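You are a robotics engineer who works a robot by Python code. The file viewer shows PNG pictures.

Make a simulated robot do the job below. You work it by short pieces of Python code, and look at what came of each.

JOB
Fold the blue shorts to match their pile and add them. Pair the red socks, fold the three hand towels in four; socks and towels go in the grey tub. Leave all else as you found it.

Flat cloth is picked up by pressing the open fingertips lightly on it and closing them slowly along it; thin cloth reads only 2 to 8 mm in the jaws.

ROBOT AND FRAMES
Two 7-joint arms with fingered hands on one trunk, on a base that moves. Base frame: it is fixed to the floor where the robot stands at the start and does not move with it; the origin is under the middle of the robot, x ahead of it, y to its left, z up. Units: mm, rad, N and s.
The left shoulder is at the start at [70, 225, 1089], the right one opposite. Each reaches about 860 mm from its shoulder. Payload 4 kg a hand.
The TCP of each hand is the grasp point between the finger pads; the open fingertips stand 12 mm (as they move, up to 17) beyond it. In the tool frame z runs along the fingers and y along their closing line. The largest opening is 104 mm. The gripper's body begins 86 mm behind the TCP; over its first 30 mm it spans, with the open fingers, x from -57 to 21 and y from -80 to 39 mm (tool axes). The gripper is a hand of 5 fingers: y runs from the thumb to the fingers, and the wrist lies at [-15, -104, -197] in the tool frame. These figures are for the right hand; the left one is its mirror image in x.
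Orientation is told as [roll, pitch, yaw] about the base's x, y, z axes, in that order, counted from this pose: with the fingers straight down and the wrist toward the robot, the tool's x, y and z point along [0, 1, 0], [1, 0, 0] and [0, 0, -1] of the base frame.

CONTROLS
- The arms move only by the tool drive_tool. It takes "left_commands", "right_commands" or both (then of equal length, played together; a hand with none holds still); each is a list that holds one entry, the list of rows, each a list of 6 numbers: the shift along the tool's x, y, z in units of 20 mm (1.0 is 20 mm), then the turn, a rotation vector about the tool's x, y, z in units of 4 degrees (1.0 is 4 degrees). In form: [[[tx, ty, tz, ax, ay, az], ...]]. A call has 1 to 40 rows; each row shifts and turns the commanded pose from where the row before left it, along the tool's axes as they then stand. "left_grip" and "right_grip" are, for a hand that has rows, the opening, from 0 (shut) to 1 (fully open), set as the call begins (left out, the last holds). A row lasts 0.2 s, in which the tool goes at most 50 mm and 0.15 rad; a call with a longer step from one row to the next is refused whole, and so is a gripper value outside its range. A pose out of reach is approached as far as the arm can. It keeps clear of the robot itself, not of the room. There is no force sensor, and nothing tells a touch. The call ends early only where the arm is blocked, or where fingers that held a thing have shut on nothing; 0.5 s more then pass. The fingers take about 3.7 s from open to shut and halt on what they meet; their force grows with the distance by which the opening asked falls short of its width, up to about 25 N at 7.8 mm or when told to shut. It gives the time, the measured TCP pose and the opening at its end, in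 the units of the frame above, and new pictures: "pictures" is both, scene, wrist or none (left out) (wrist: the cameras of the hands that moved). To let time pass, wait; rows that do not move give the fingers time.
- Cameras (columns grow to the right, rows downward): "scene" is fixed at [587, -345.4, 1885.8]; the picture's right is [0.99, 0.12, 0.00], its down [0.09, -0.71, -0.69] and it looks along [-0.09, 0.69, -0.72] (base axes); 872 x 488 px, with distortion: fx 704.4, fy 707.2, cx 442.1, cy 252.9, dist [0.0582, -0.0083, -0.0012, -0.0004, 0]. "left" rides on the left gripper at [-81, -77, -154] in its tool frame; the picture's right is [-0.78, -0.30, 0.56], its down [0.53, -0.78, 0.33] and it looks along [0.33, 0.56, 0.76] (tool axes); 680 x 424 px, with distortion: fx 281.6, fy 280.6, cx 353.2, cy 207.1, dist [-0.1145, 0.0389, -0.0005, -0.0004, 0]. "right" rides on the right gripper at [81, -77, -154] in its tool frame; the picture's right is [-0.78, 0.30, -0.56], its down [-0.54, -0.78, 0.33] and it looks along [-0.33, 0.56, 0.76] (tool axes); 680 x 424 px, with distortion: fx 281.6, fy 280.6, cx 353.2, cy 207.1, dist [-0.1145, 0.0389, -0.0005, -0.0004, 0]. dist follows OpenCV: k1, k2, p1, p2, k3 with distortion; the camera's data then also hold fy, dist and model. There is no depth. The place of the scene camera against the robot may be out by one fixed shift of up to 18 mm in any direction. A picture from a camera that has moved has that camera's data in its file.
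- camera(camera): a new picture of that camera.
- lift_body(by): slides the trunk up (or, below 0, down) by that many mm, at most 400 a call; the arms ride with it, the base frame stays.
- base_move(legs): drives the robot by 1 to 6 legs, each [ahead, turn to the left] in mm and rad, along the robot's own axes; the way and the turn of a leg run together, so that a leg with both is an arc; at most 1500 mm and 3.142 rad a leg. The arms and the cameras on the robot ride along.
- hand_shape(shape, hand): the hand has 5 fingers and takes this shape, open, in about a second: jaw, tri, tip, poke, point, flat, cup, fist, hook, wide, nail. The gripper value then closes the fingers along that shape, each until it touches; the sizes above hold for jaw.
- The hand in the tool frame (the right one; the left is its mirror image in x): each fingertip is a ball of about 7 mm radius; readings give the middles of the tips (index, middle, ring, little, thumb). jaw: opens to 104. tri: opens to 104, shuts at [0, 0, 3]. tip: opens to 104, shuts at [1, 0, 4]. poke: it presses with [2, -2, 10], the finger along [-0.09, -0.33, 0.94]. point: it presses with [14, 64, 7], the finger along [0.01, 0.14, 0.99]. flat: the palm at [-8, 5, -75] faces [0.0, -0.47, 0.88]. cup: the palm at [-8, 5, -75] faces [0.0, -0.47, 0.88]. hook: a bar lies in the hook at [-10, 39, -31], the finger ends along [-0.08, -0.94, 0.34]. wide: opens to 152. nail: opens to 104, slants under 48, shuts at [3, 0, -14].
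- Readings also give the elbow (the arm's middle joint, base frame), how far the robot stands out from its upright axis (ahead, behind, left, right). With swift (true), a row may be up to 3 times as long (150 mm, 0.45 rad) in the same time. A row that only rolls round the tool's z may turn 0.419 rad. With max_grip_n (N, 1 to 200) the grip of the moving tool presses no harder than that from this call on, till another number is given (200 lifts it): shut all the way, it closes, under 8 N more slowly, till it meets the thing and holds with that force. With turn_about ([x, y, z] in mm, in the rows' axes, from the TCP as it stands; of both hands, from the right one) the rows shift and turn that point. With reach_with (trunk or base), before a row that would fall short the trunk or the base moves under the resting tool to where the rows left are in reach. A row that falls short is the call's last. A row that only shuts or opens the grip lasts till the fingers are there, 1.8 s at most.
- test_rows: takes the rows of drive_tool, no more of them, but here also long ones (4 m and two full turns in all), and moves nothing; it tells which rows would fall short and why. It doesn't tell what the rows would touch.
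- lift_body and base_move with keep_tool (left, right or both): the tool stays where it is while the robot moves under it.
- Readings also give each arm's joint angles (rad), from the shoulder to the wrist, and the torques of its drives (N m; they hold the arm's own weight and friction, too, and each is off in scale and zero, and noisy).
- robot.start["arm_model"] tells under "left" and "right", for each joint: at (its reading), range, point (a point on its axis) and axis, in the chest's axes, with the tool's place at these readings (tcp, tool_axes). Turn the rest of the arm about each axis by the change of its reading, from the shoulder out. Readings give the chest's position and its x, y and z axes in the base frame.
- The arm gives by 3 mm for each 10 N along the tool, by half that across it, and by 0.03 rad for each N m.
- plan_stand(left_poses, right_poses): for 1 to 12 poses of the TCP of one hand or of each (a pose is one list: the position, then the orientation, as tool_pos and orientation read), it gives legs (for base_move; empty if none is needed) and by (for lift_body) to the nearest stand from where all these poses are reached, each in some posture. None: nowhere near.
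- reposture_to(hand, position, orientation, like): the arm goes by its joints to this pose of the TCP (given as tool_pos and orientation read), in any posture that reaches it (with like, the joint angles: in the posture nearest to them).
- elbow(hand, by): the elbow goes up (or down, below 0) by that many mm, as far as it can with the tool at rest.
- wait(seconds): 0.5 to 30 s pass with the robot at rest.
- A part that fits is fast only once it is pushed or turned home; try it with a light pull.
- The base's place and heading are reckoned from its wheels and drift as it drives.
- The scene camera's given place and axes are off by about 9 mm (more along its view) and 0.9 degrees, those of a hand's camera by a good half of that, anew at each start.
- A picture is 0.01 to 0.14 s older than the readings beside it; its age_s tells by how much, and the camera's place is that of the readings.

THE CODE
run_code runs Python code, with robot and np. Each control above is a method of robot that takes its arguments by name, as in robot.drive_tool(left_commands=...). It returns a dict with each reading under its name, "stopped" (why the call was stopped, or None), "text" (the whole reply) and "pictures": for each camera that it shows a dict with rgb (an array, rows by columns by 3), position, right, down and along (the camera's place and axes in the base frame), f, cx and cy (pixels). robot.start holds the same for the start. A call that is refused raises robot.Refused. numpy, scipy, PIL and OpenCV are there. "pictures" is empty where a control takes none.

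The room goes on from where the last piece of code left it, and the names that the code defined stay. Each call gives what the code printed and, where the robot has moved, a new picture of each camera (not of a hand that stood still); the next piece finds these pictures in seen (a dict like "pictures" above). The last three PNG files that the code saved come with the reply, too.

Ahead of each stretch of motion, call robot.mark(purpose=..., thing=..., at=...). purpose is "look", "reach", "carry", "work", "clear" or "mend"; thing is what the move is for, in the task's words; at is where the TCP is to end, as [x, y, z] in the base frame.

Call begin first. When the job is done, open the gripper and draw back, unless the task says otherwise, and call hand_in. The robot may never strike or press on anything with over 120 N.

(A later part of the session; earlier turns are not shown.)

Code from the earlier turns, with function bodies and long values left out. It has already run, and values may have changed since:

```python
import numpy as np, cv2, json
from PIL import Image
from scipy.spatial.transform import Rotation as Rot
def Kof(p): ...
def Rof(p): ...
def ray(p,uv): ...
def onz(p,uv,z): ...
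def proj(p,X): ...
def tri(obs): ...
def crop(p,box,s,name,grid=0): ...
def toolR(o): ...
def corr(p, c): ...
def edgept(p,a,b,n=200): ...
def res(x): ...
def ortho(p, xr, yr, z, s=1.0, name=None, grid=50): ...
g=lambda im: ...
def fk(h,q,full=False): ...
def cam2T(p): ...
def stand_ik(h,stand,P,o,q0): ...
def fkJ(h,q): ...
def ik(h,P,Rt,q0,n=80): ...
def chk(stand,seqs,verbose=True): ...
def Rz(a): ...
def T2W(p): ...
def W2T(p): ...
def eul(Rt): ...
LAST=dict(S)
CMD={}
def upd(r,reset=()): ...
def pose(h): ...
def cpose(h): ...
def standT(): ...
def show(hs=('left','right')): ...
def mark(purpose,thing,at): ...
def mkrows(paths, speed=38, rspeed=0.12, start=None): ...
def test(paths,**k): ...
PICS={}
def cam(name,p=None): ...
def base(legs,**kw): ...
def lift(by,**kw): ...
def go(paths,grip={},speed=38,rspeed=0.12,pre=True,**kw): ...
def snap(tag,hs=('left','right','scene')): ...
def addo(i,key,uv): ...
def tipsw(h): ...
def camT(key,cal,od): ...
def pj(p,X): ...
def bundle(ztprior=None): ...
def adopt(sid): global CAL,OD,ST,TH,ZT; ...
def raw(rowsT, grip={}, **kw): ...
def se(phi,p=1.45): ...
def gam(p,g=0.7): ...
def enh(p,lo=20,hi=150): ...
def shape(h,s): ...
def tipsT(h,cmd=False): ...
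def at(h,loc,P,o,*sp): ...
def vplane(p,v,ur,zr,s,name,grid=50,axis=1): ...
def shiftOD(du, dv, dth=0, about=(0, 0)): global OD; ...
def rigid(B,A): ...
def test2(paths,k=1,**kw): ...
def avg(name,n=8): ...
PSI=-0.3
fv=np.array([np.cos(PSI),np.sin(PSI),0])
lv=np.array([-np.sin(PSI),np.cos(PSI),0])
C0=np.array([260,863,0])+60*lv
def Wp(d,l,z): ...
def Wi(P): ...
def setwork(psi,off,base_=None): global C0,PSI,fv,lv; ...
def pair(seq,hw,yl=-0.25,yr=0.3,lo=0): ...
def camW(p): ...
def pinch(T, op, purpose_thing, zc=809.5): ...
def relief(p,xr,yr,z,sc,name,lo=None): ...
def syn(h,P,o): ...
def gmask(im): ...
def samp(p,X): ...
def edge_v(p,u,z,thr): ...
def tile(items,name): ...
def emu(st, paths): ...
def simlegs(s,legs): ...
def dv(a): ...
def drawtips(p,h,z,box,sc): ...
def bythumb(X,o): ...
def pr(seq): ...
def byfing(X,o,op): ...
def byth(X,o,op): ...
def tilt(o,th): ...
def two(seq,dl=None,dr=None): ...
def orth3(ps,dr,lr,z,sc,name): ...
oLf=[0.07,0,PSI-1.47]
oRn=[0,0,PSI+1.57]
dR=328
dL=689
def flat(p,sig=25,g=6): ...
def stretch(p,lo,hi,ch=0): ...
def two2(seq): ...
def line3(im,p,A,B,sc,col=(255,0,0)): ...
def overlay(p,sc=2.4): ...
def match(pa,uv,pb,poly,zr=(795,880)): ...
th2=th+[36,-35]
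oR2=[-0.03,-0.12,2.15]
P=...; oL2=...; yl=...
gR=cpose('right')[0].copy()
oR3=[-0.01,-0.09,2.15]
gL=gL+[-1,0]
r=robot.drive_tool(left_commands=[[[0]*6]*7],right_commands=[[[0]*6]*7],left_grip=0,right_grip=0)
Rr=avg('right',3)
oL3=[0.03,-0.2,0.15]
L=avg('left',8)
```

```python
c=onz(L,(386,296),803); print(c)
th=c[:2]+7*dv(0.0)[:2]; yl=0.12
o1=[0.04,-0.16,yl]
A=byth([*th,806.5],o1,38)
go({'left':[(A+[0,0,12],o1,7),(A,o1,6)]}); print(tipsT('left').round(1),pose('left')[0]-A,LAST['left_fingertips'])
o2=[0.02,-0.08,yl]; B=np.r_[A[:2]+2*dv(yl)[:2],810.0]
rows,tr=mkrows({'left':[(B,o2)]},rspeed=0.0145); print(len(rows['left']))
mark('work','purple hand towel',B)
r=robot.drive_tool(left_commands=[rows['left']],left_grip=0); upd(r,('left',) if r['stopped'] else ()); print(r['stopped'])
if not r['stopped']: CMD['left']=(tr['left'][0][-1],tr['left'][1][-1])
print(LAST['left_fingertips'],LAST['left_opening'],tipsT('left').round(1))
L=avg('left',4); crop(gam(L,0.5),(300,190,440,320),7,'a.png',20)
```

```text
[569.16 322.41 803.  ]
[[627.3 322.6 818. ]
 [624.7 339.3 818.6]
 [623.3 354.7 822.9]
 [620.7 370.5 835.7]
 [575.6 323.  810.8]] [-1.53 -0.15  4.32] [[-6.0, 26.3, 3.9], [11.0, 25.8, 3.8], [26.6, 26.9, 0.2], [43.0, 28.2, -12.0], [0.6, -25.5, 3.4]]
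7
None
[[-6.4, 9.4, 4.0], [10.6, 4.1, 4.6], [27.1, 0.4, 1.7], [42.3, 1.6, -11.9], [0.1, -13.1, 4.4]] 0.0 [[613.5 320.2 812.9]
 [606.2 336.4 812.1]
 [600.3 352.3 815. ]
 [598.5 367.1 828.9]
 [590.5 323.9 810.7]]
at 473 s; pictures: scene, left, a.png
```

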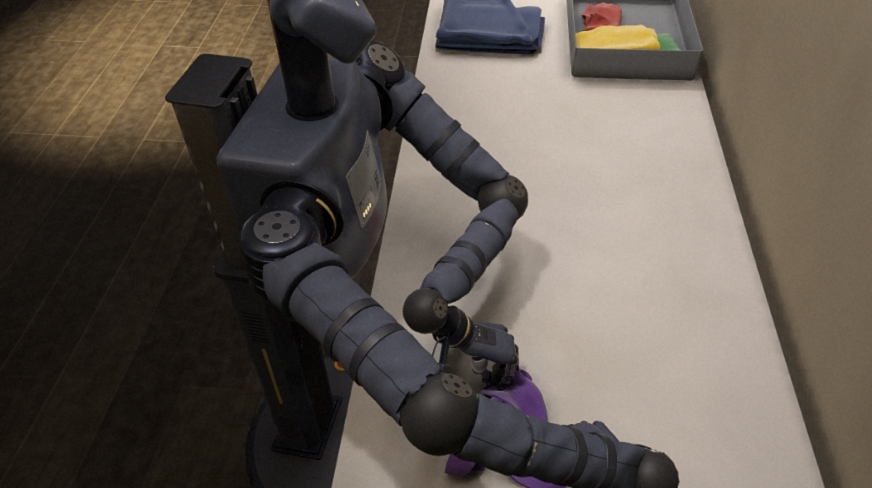

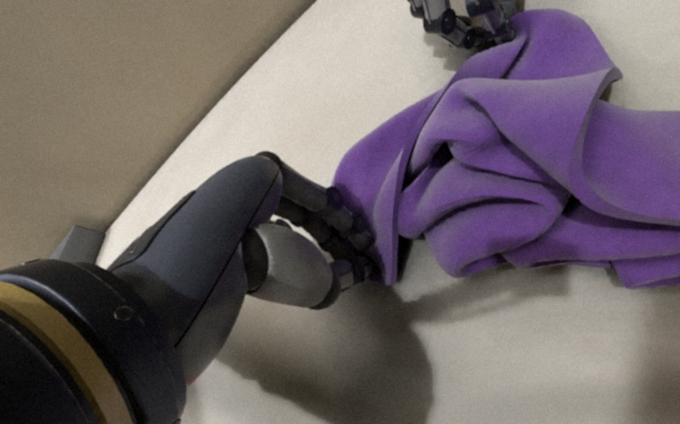

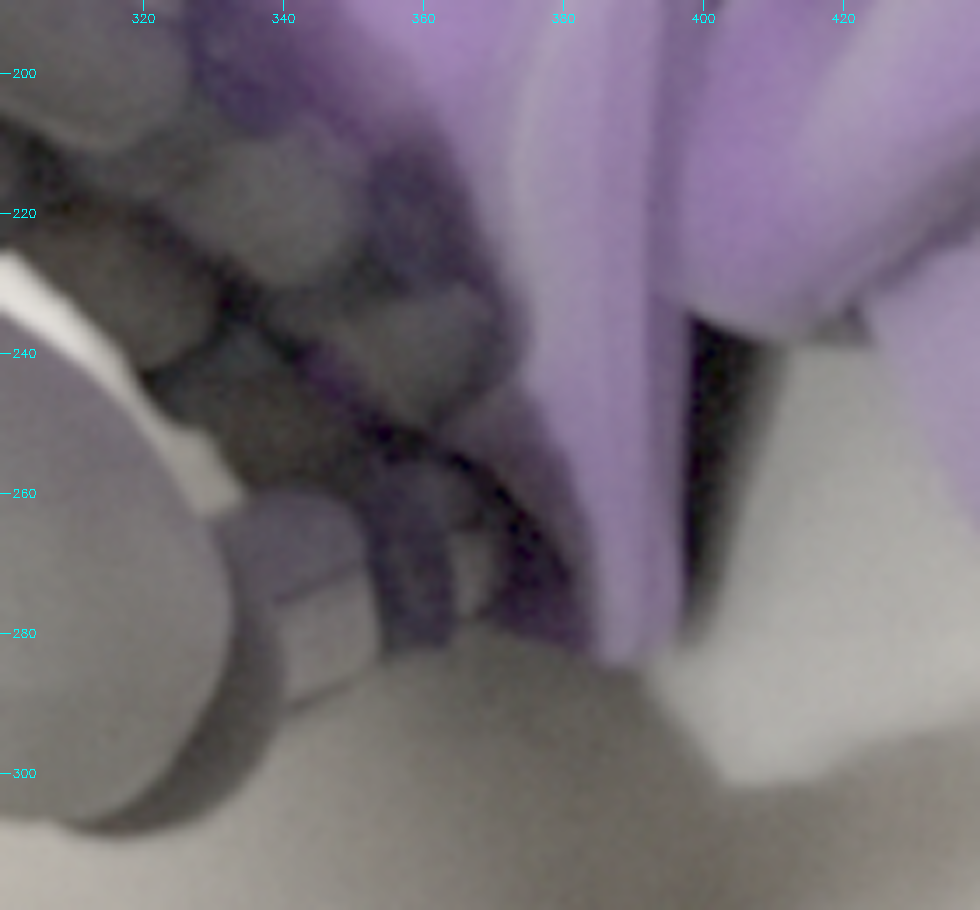

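```python
setwork(standT()[2],100); print(PSI,C0)
P={'left':[((602,325,835),[0.02,-0.08,0.12],8),((625,375,905),[0,-0.1,-0.1],16)],'right':[((726,169,835),[0,-0.08,2.15],8),((725,190,905),[0,-0.05,1.95],16)]}
if test2(P):
    mark('work','purple hand towel',(725,190,905))
    go(P); show(); print(LAST['left_fingertips'],LAST['right_fingertips'])
    L=avg('left',3); Rr=avg('right',3); tile([(gam(L,0.55),(300,0,600,330),3),(gam(Rr,0.55),(170,20,450,340),3)],'a.png')
```

```text
-0.11542492146722594 [259.62 609.05   0.  ]
10 rows: every row is in reach
left at [625.3 376.1 904.7] [-0.  -0.1 -0.1] cmd [625. 375. 905.] open 0.0 q [ 1.34  0.01 -1.66  2.05  0.64 -1.92  1.93] elbow [ 661.  672. 1088.]
right at [725.1 189.7 904.7] [ 0.   -0.05  1.95] cmd [725. 190. 905.] open 1.8 q [ 1.79  0.82 -2.17  1.33 -0.59  1.34  1.26] elbow [ 498.   24. 1206.]
stand [ 248.    509.72   -0.12 1165.1 ] t 475.1 stopped None
[[-3.5, 3.8, 2.4], [8.1, 2.8, 5.4], [27.1, 0.4, 1.7], [42.3, 1.6, -11.9], [3.4, -9.6, 1.6]] [[13.3, 7.4, 4.1], [-11.3, 8.9, 4.7], [-27.4, 1.1, -0.4], [-43.2, 3.0, -11.5], [0.7, -4.1, 1.5]]
at 476 s; pictures: scene, right, left, a.png
```

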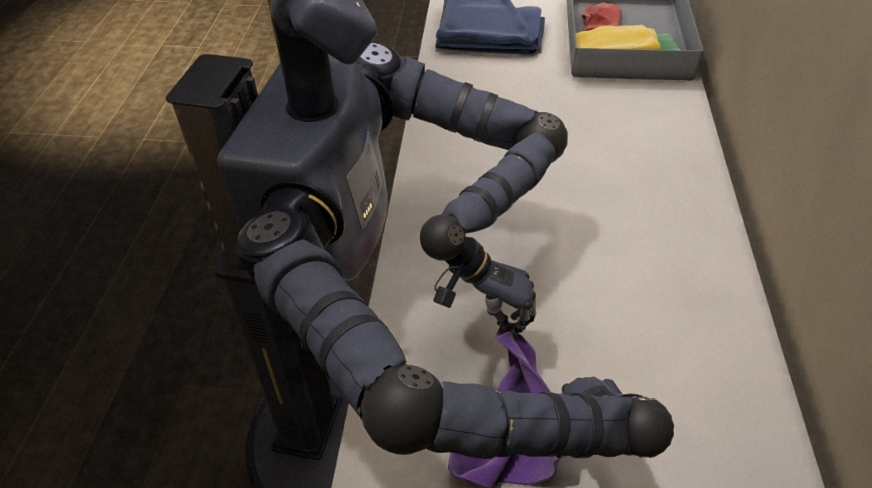

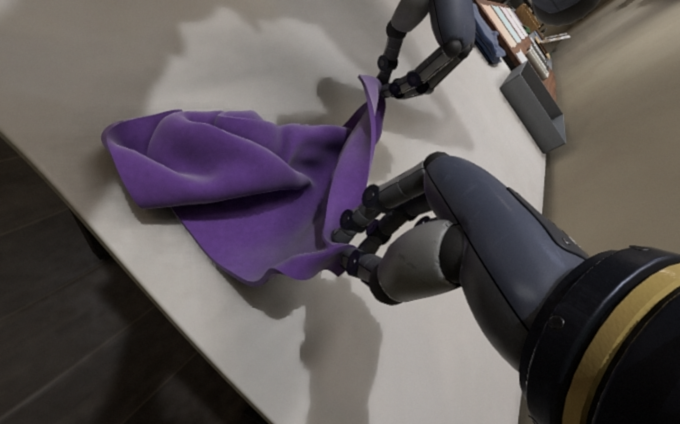

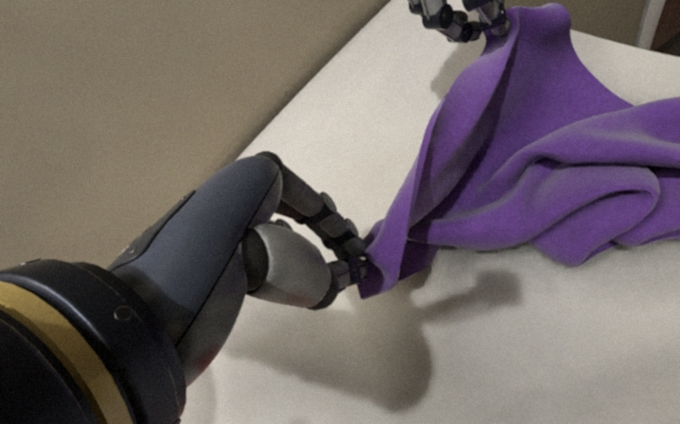

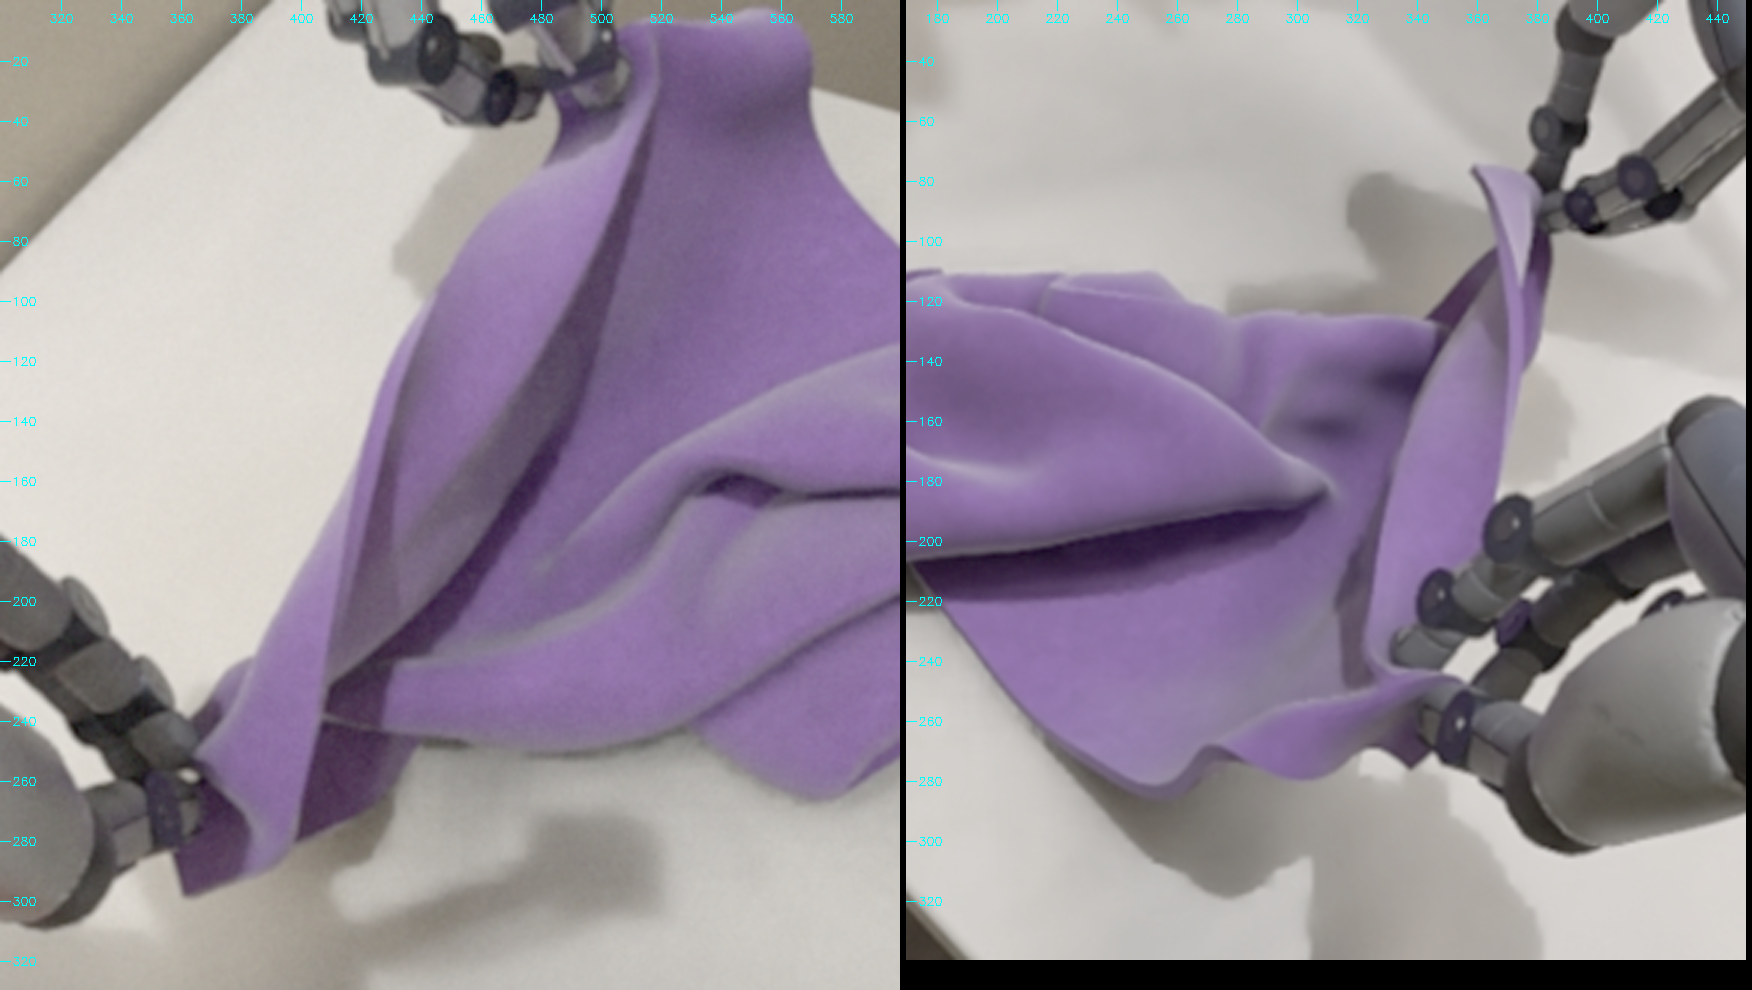

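```python
print(Wi(pose('left')[0]),Wi(pose('right')[0]))
def pl(p,yaw): return Rot.from_rotvec(lv*p).as_matrix()@toolR([0,0,PSI+yaw])
def pr2(seq):
    return {'left':[(Wp(d,l+hw,z),[0,p,PSI+yl],sp) for d,l,z,p,sp,yl,pr_,yr,hw in seq],'right':[(Wp(d,l-hw,z),pl(pr_,yr),sp) for d,l,z,p,sp,yl,pr_,yr,hw in seq]}
s=standT(); stH=(s[0],s[1],s[2],1280)
for yr in (1.55,1.3):
    up=[(540,-230,1130,-.25,26,-.2,-.2,yr+0.2,112),(660,-110,1255,-.45,26,-.35,-.45,yr,116),(755,0,1275,-.5,22,-.42,-.6,yr,118)]
    lay=[(757,0,1235,-.5,22,-.42,-.6,yr,118),(735,0,1188,-.5,22,-.42,-.6,yr,119),(540,0,1010,-.38,30,-.42,-.6,yr,120),(350,0,852,-.25,25,-.4,-.6,yr,120),(335,0,820,-.05,10,-.5,-.6,yr,122)]
    print(yr); test2(emu(stH,pr2(up))); test2(emu(stH,pr2(up+lay)))
```

```text
[ 390.07 -189.3   904.7 ] [ 510.64 -362.91  904.7 ]
1.55
24 rows: every row is in reach
50 rows: every row is in reach
1.3
24 rows: every row is in reach
50 rows: every row is in reach
at 476 s; pictures: scene
```

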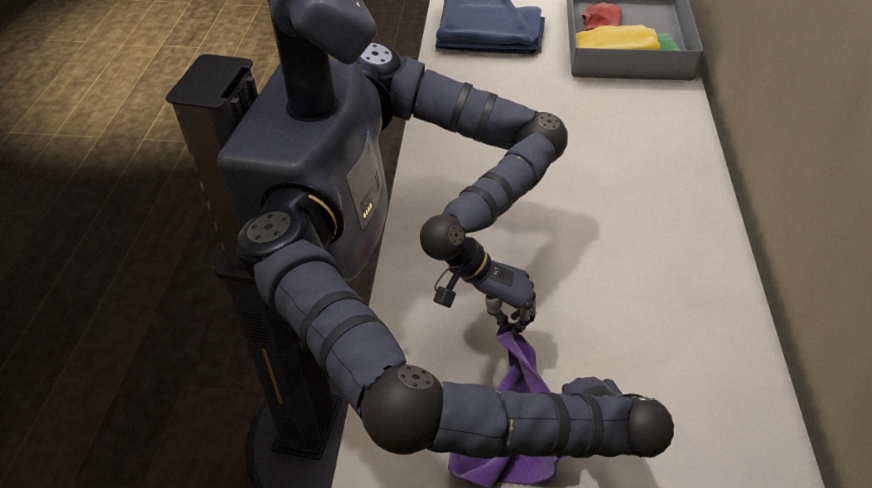

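```python
yr=1.45
up=[(540,-230,1130,-.25,26,-.2,-.2,yr+0.25,112),(660,-110,1255,-.45,26,-.35,-.45,yr,116),(755,0,1275,-.5,22,-.42,-.6,yr,118)]
mark('work','purple hand towel',Wp(755,-118,1275))
lift(115); go(pr2(up)); show(); print(LAST['left_fingertips'],LAST['right_fingertips'])
S4=avg('scene',3); L=avg('left',3); Rr=avg('right',3); L=avg('left',3); S4=avg('scene',3); PICS['p4']={'left':L,'right':Rr,'scene':S4}
crop(gam(S4,0.6),(640,0,872,340),3.5,'c.png',20); crop(gam(L,0.6),(330,0,680,424),2.8,'b.png',20)
```

```text
left at [1022.6  639.3 1276.2] [ 0.   -0.5  -0.53] cmd [1023.2  639.3 1275. ] open 0.0 q [ 1.67  0.75 -1.36  1.27  1.41 -0.72  0.15] elbow [ 619.  906. 1311.]
right at [ 995.5  404.9 1275.7] [-0.6  -0.07  1.36] cmd [ 996.   404.9 1275. ] open 0.0 q [ 1.99  0.18 -1.98  0.79 -0.7   0.8   1.89] elbow [ 586.  202. 1408.]
stand [ 248.    509.72   -0.12 1280.6 ] t 483.1 stopped None
[[-3.1, 0.7, 2.1], [6.3, 3.8, 5.7], [27.1, 0.4, 1.7], [42.3, 1.6, -11.9], [1.2, -7.5, 2.4]] [[8.6, 6.5, 5.0], [-11.6, 9.8, 6.3], [-27.6, -0.9, 0.0], [-44.2, 0.8, -11.6], [-3.6, -1.0, -0.2]]
at 485 s; pictures: scene, right, left, c.png, b.png
```

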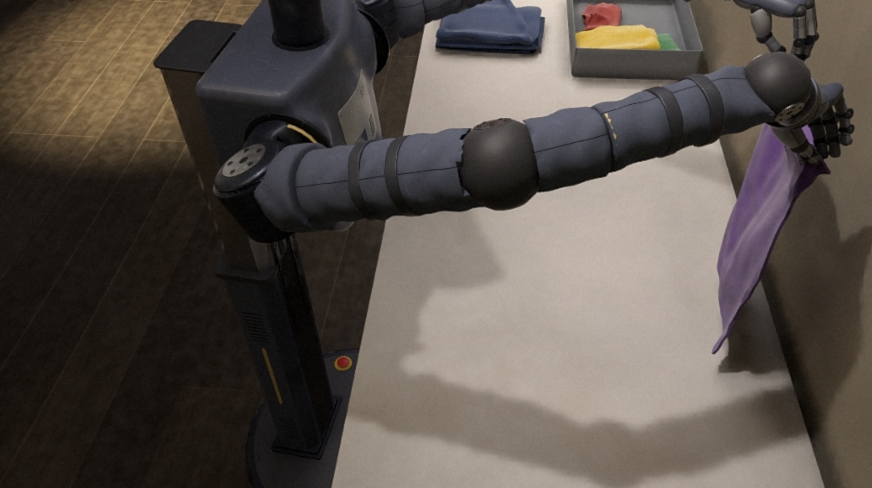

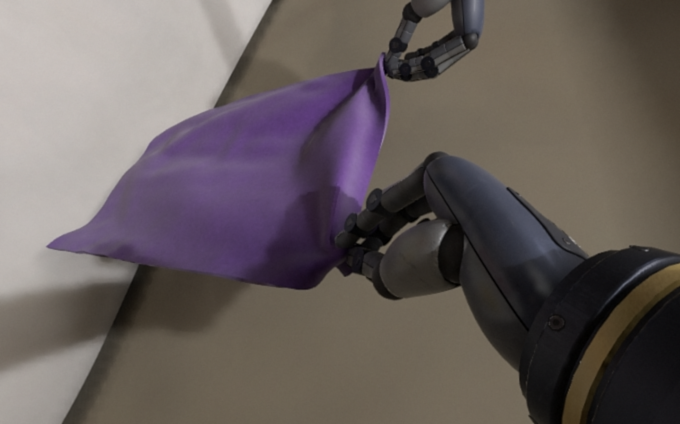

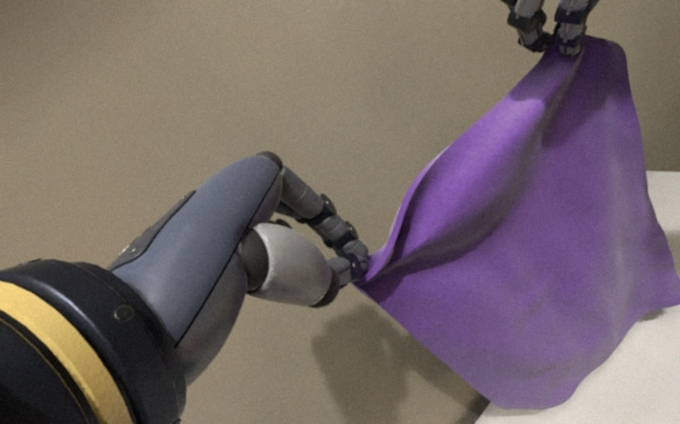

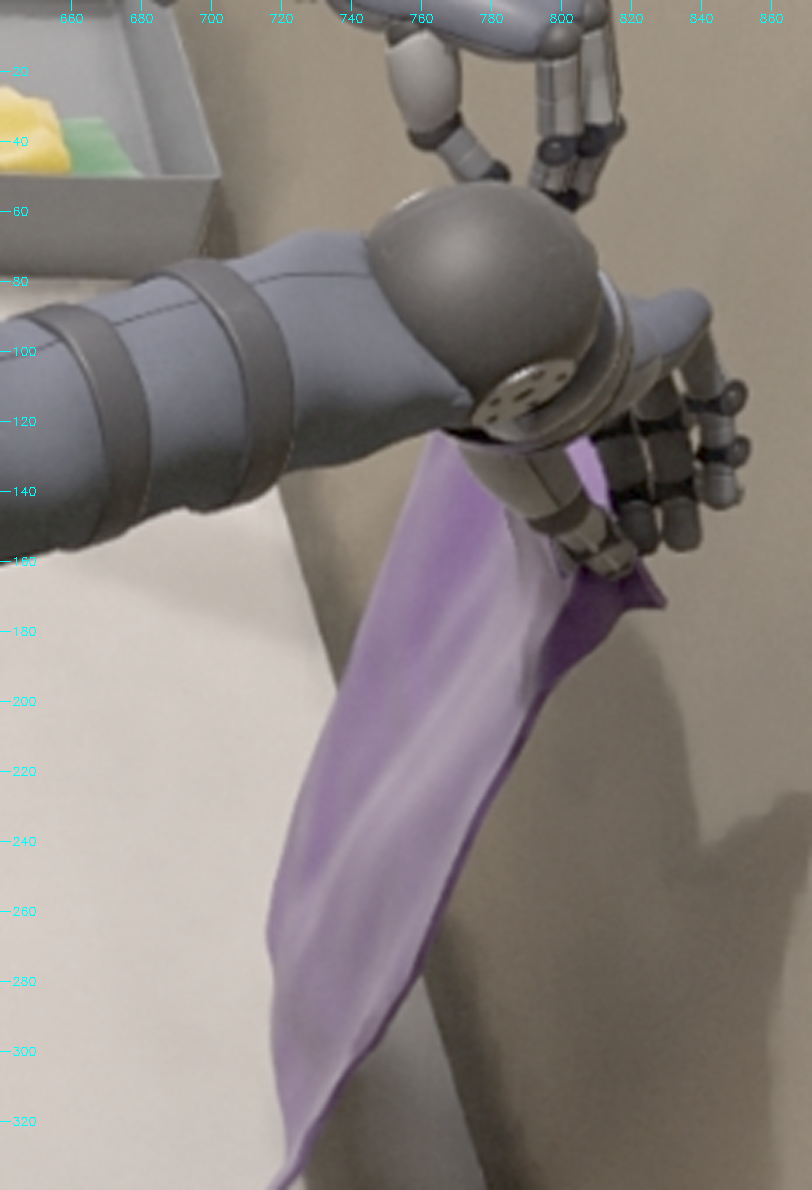

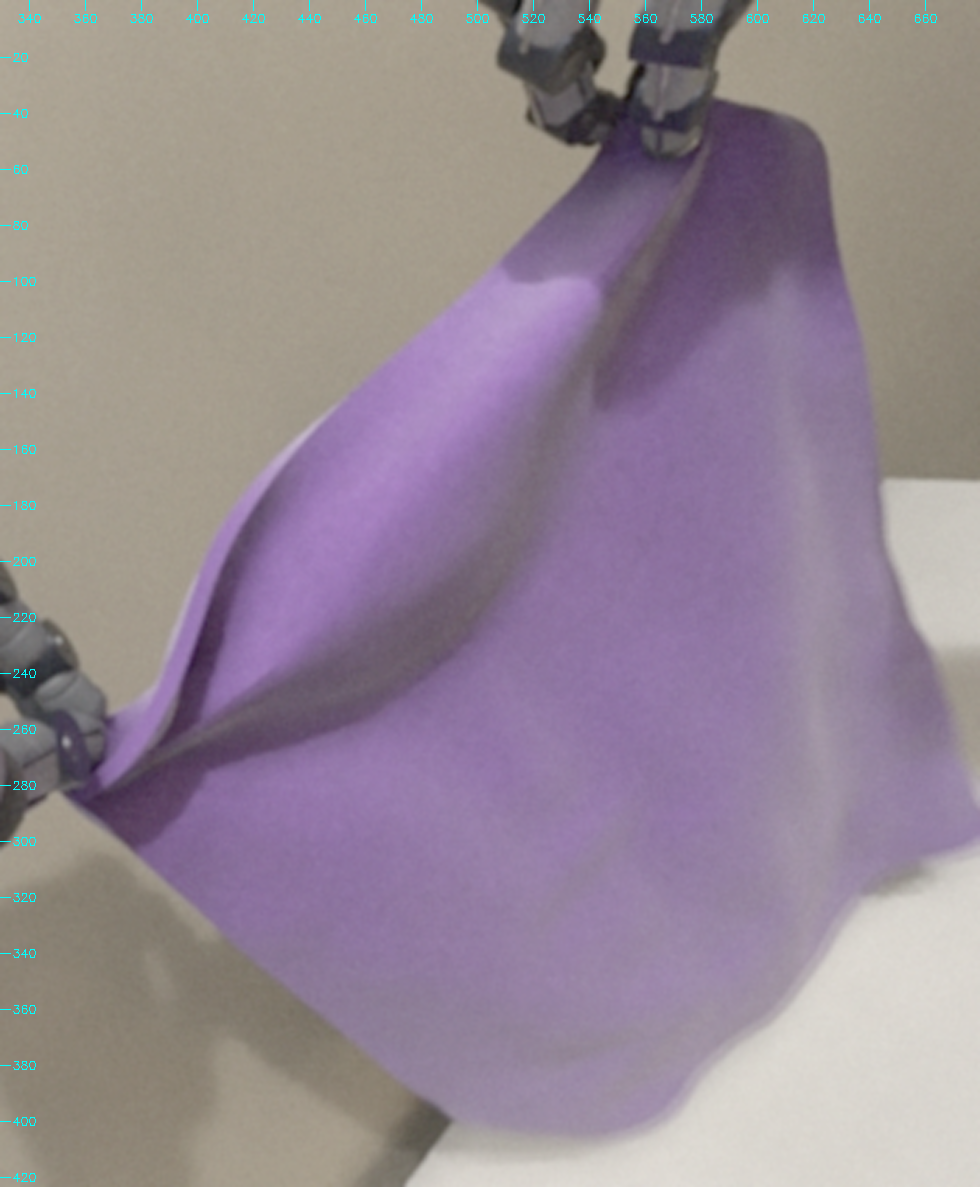

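```python
S4=avg('scene',6); L=avg('left',4); Rr=avg('right',4)
tile([(gam(S4,0.6),(690,230,790,380),5),(gam(Rr,0.6),(30,40,420,310),2.8)],'a.png')
for nm,ob in dict(BR=[(Rr,(47.5,246)),(S4,(713.5,352.5))]).items():
    X,e=tri(ob); print(nm,Wi(X).round(),np.round(e,1))
edgeR=[(47.5,246),(87,223),(104,200),(125,172),(145,150),(152,140),(175,124),(218,106)]
for uv in [(720,332),(718,300),(716,268),(724,235)]:
    X,e=match(S4,uv,Rr,edgeR,(820,1000)); print(uv,Wi(X).round(),e)
for uv in [(495,402),(560,404),(590,375),(636,320)]: print(uv,Wi(onz(L,uv,868)).round())
```

```text
BR [ 740. -137.  854.] [2.9 2.9]
(720, 332) [768. -60. 820.] 0.7
(718, 300) [769.  19. 820.] 1.9
(716, 268) [770. 102. 822.] 0.0
(724, 235) [774. 145. 874.] 0.0
(495, 402) [817. 151. 868.]
(560, 404) [758.  85. 868.]
(590, 375) [755.  27. 868.]
(636, 320) [758. -74. 868.]
at 486 s; pictures: a.png
```

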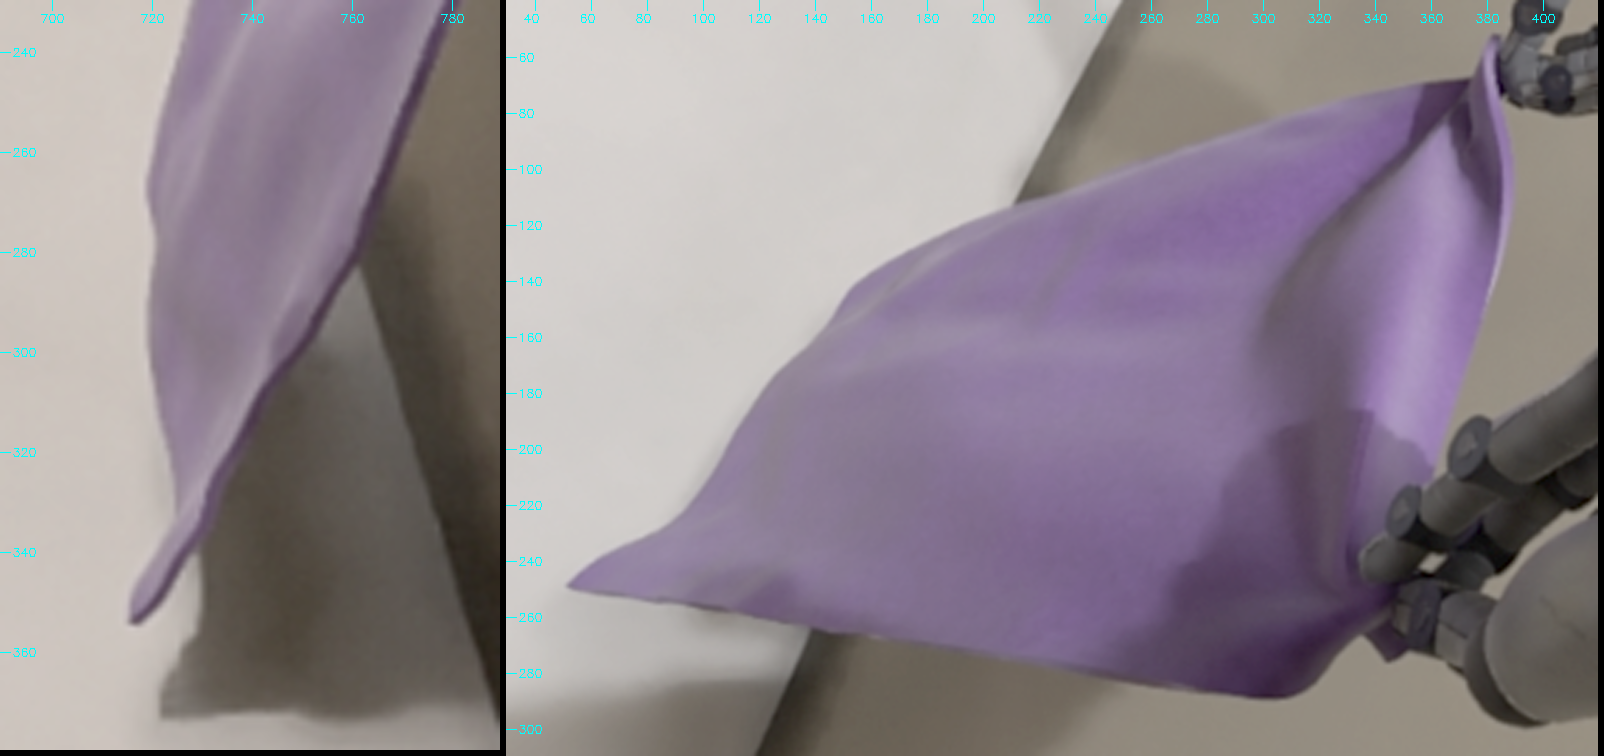

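```python
lay=[(756,0,1236,-.5,20,-.42,-.6,yr,118),(728,0,1208,-.5,18,-.42,-.6,yr,118),(688,0,1178,-.48,22,-.42,-.6,yr,119),(540,0,1030,-.38,30,-.42,-.6,yr,119),(352,0,856,-.25,25,-.4,-.6,yr,120)]
mark('work','purple hand towel',Wp(335,-120,820))
go(pr2(lay)); show(); print(LAST['left_fingertips'],LAST['right_fingertips'])
L=avg('left',3); Rr=avg('right',3); S4=avg('scene',3); PICS['p5']={'left':L,'right':Rr,'scene':S4}
ortho(camW(gam(S4,0.7)),(240,800),(-220,220),804,1.8,'a.png',50); tile([(gam(L,0.55),(330,0,640,330),2.8),(gam(Rr,0.55),(200,20,480,350),2.8)],'b.png')
```

```text
left at [622.9 689.2 857. ] [-0.   -0.25 -0.52] cmd [623.1 687.7 856. ] open 0.0 q [ 0.45  1.3  -1.49  2.27 -0.48 -0.69  1.57] elbow [ 427. 1031. 1185.]
right at [595.3 450.2 857.3] [-0.6  -0.07  1.36] cmd [595.5 449.3 856. ] open 0.0 q [ 1.17  0.58 -2.22  2.2  -0.32 -0.93  0.83] elbow [ 529.   83. 1158.]
stand [ 248.1   509.71   -0.12 1280.  ] t 491.3 stopped None
[[-3.1, 0.7, 2.1], [6.3, 3.8, 5.7], [27.1, 0.4, 1.7], [42.3, 1.6, -11.9], [1.2, -7.5, 2.4]] [[8.6, 6.5, 5.0], [-11.6, 9.8, 6.3], [-27.6, -0.9, 0.0], [-44.2, 0.8, -11.6], [-3.6, -1.0, -0.2]]
at 491 s; pictures: scene, right, left, a.png, b.png
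```

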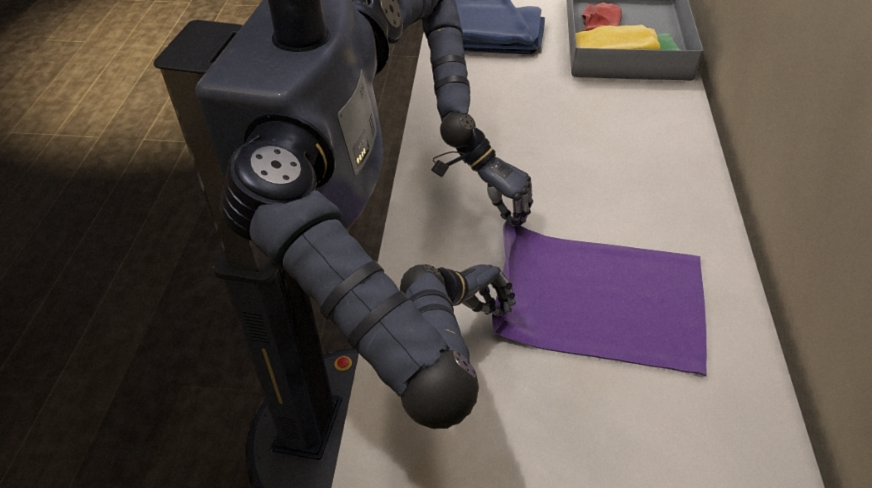

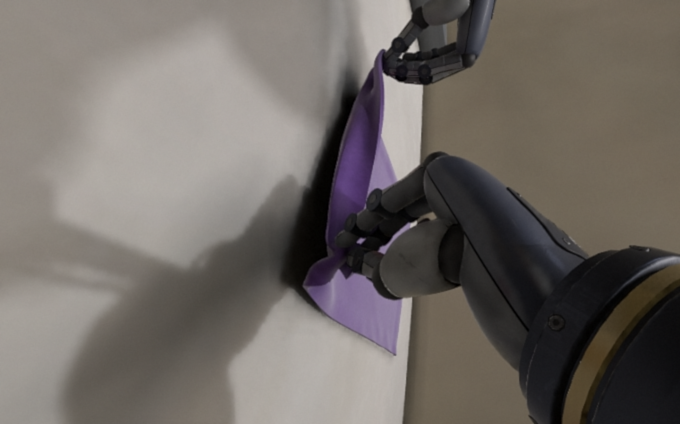

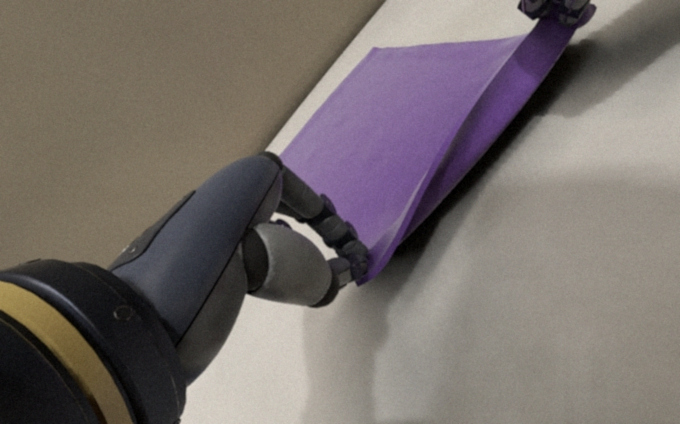

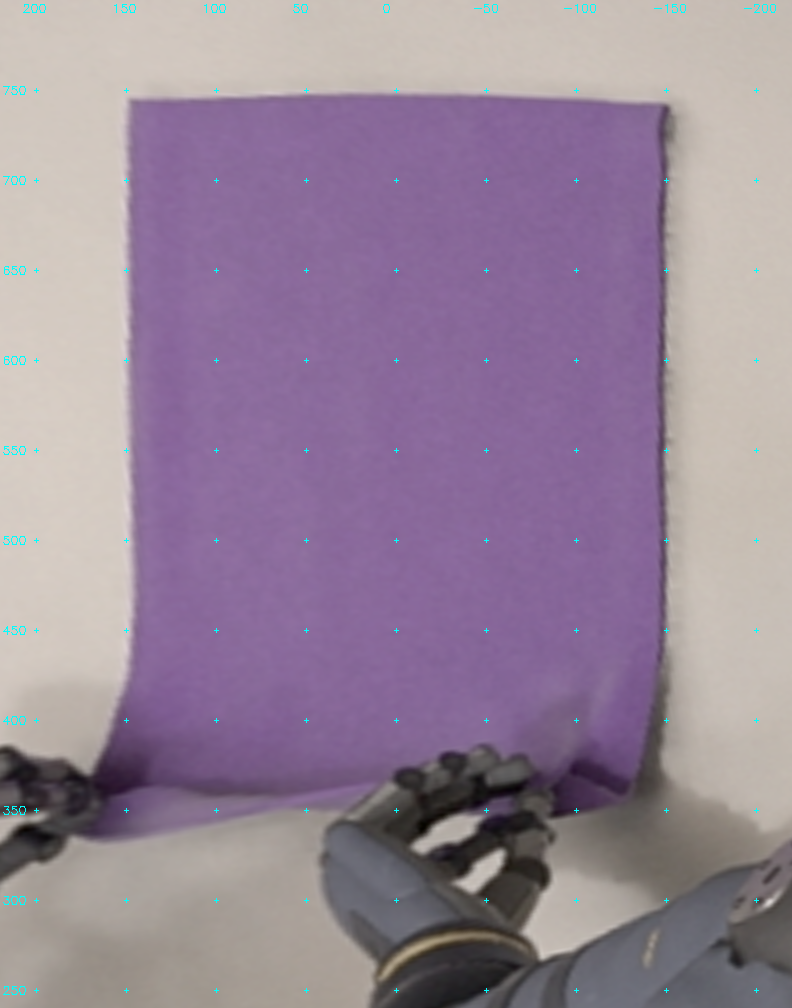

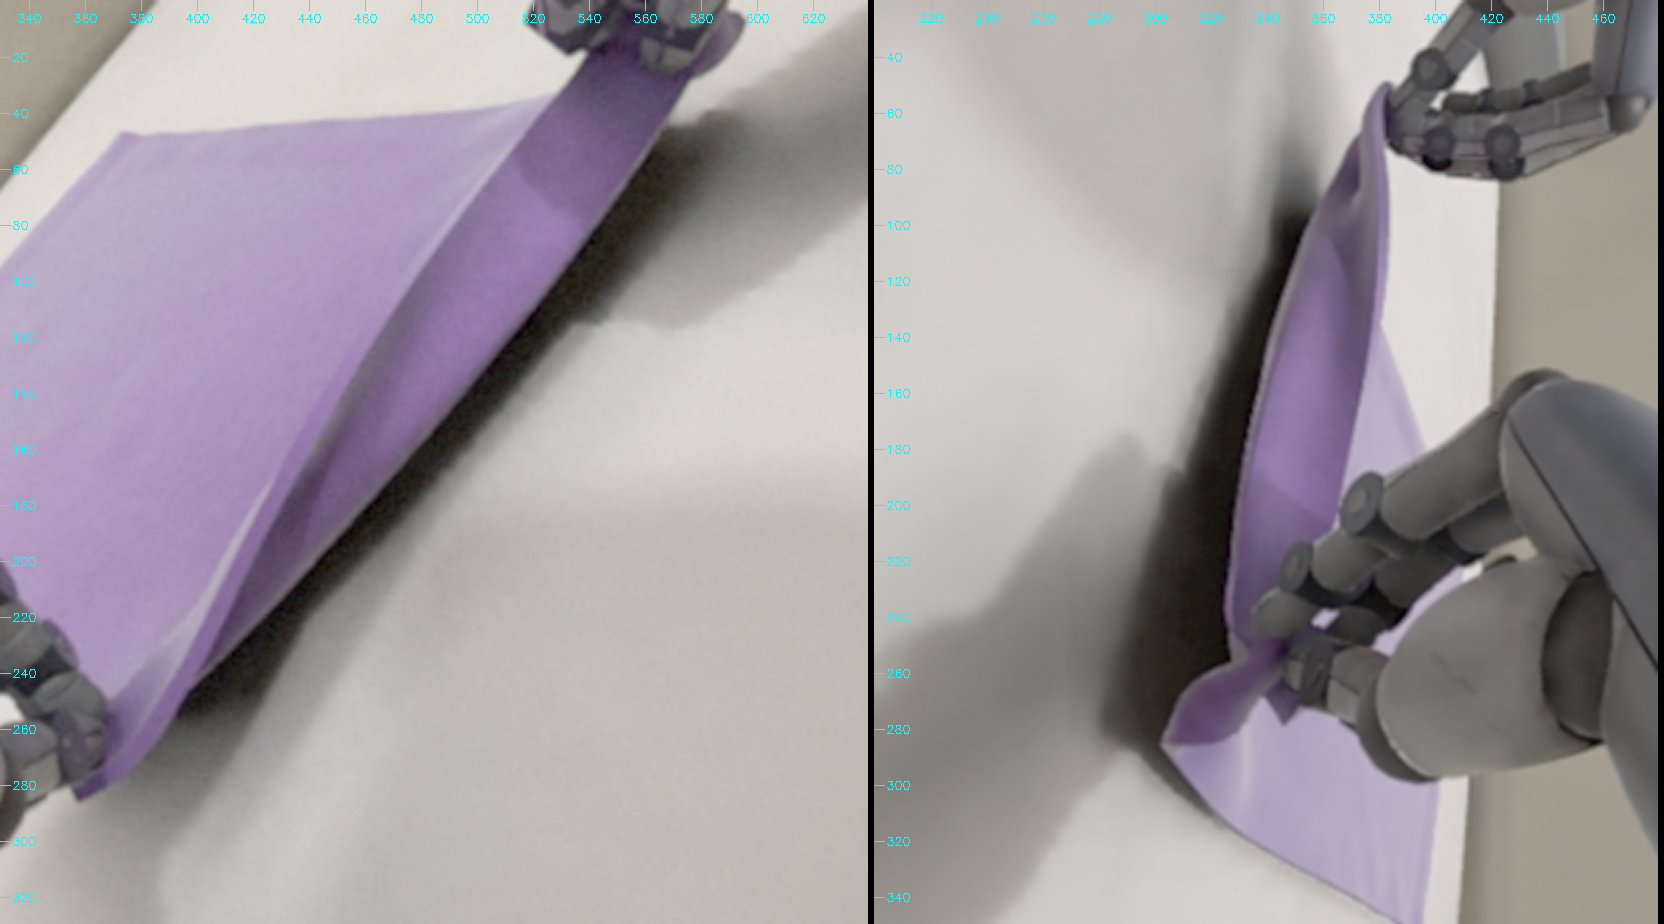

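```python
P={'left':[(Wp(345,126,835),[0,-0.12,PSI-0.42],9),(Wp(341,129,816),[0,-0.04,PSI-0.42],7)],'right':[(Wp(332,-121,846),pl(-0.68,yr),9),(Wp(318,-122,836),pl(-0.75,yr),7)]}
if test2(P):
    go(P,rspeed=0.08)
    Ra=avg('right',2); La=avg('left',2)
    mark('clear','purple hand towel',Wp(300,-125,860))
    dl=-dv(PSI-0.45); dr=-fv
    raw({'left':[dl*2.2]*4+[dl*1.5+[0,0,4],dl*1+[0,0,10],[0,0,14]],'right':[dr*2]*2+[dr*3+[0,0,1]]*2+[dr*3+[0,0,5],dr*2+[0,0,9],[0,0,10]]},grip={'left':34,'right':38})
    show(); S4=avg('scene',3); L=avg('left',3); Rr=avg('right',3)
    ortho(camW(gam(S4,0.7)),(240,800),(-220,220),804,1.8,'a.png',50); tile([(gam(Ra,0.55),(280,40,440,340),3),(gam(L,0.55),(330,0,600,330),2.8),(gam(Rr,0.55),(260,40,440,360),2.8)],'b.png')
```

```text
7 rows: every row is in reach
left at [603.4 705.3 845.5] [ 0.   -0.04 -0.54] cmd [603.7 704.  844. ] open 33.6 q [ 0.57  1.32 -1.55  2.29 -0.06 -0.71  1.26] elbow [ 435. 1032. 1195.]
right at [546.3 453.4 863.2] [-0.74 -0.09  1.37] cmd [546.5 453.  862. ] open 38.9 q [ 0.92  0.61 -2.18  2.28 -0.58 -1.14  0.67] elbow [ 484.   78. 1102.]
stand [ 248.    509.72   -0.12 1280.2 ] t 495.1 stopped None
at 495 s; pictures: scene, right, left, a.png, b.png
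```

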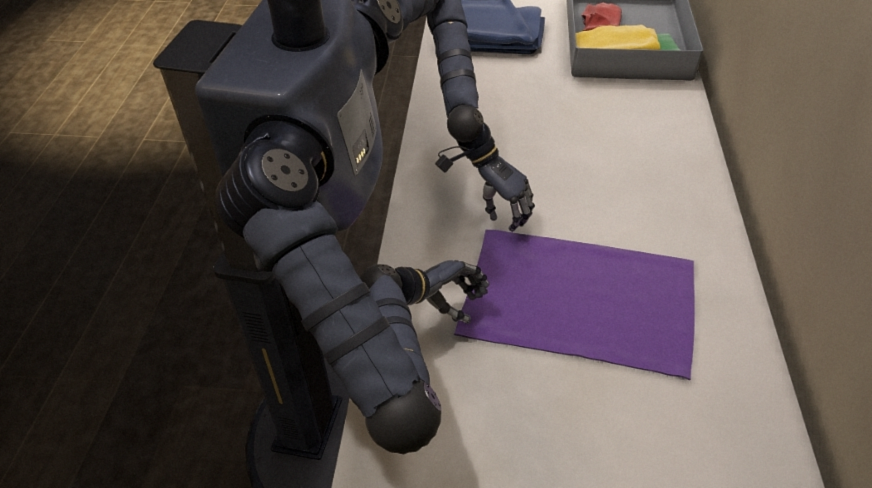

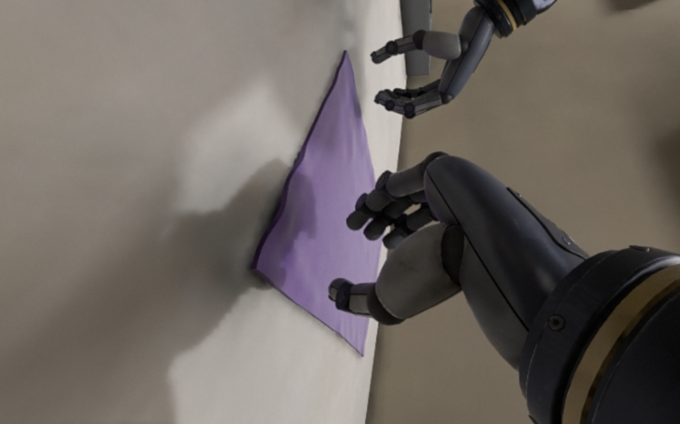

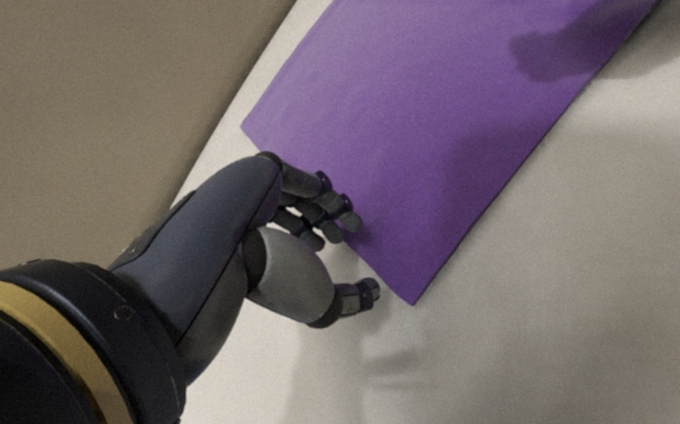

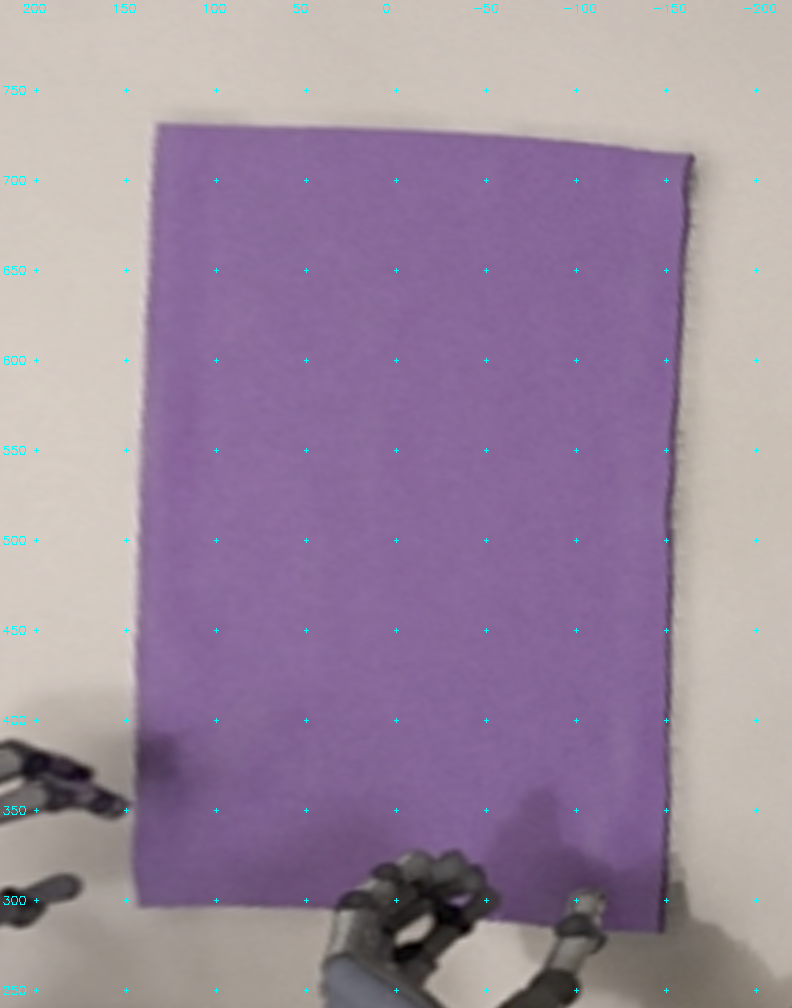

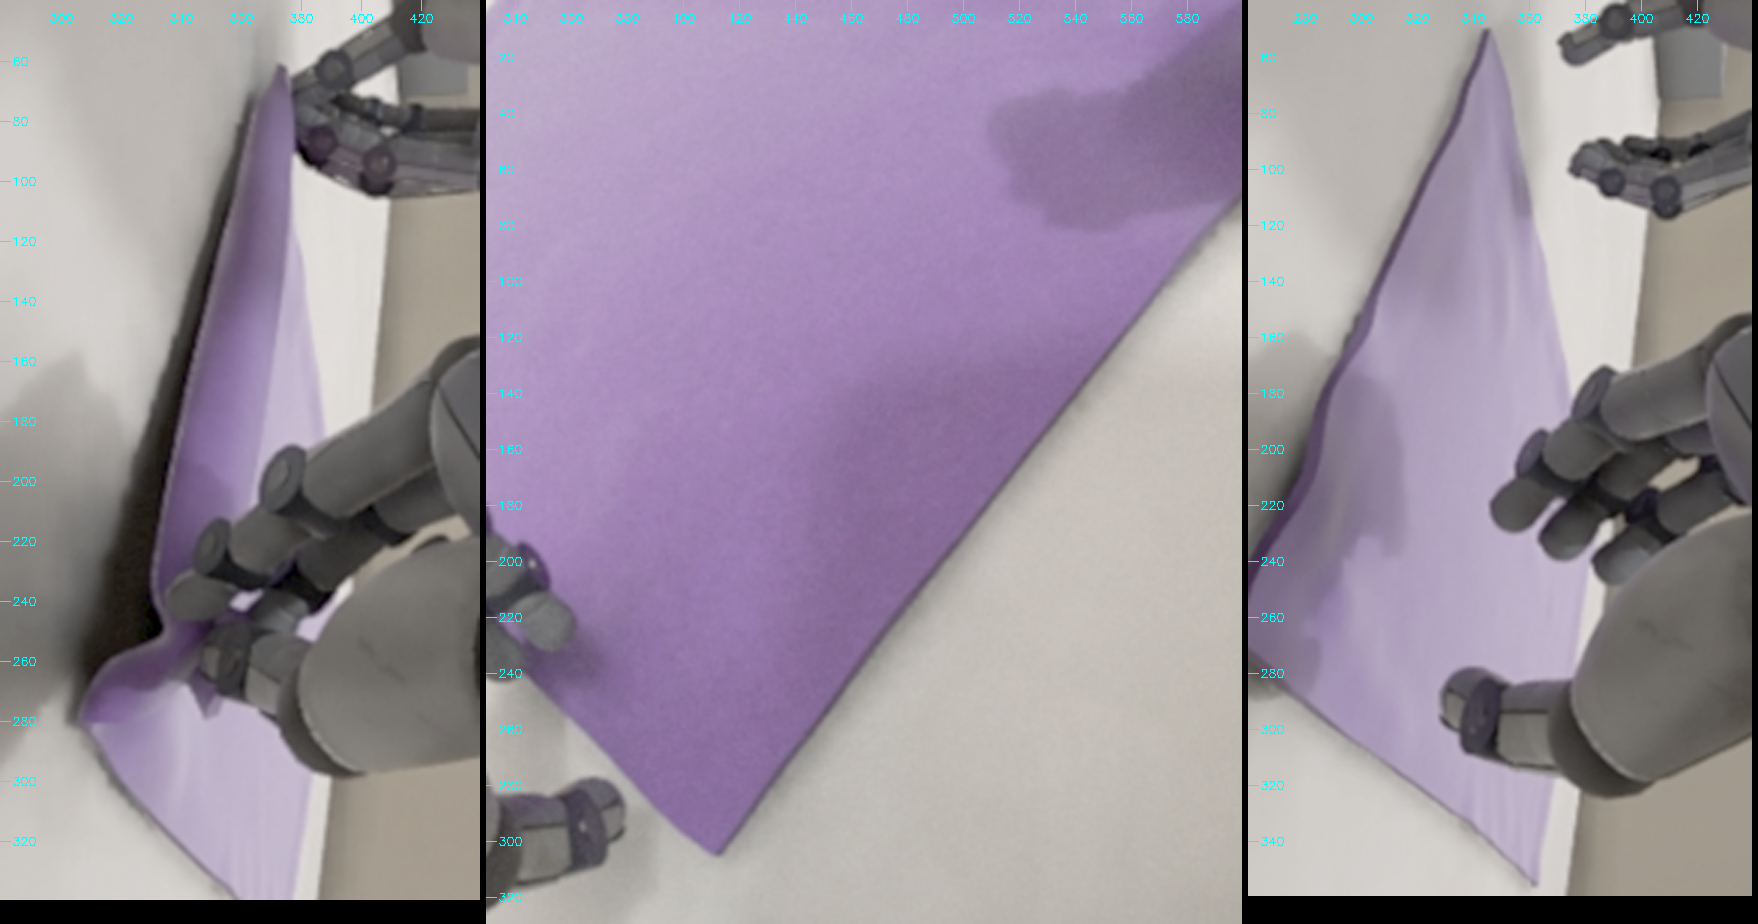

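```python
print(PSI,C0,dL,dR,oLf,oRn)
show()
```

```text
-0.11542492146722594 [259.62 609.05   0.  ] 689 328 [0.07, 0, np.float64(-1.3814249214672258)] [0, 0, np.float64(1.6585750785327742)]
left at [603.4 705.3 845.5] [ 0.   -0.04 -0.54] cmd [603.7 704.  844. ] open 33.6 q [ 0.57  1.32 -1.55  2.29 -0.06 -0.71  1.26] elbow [ 435. 1032. 1195.]
right at [546.3 453.4 863.2] [-0.74 -0.09  1.37] cmd [546.5 453.  862. ] open 38.9 q [ 0.92  0.61 -2.18  2.28 -0.58 -1.14  0.67] elbow [ 484.   78. 1102.]
stand [ 248.    509.72   -0.12 1280.2 ] t 495.1 stopped None
at 495 s; pictures: none, as the robot has not moved
```

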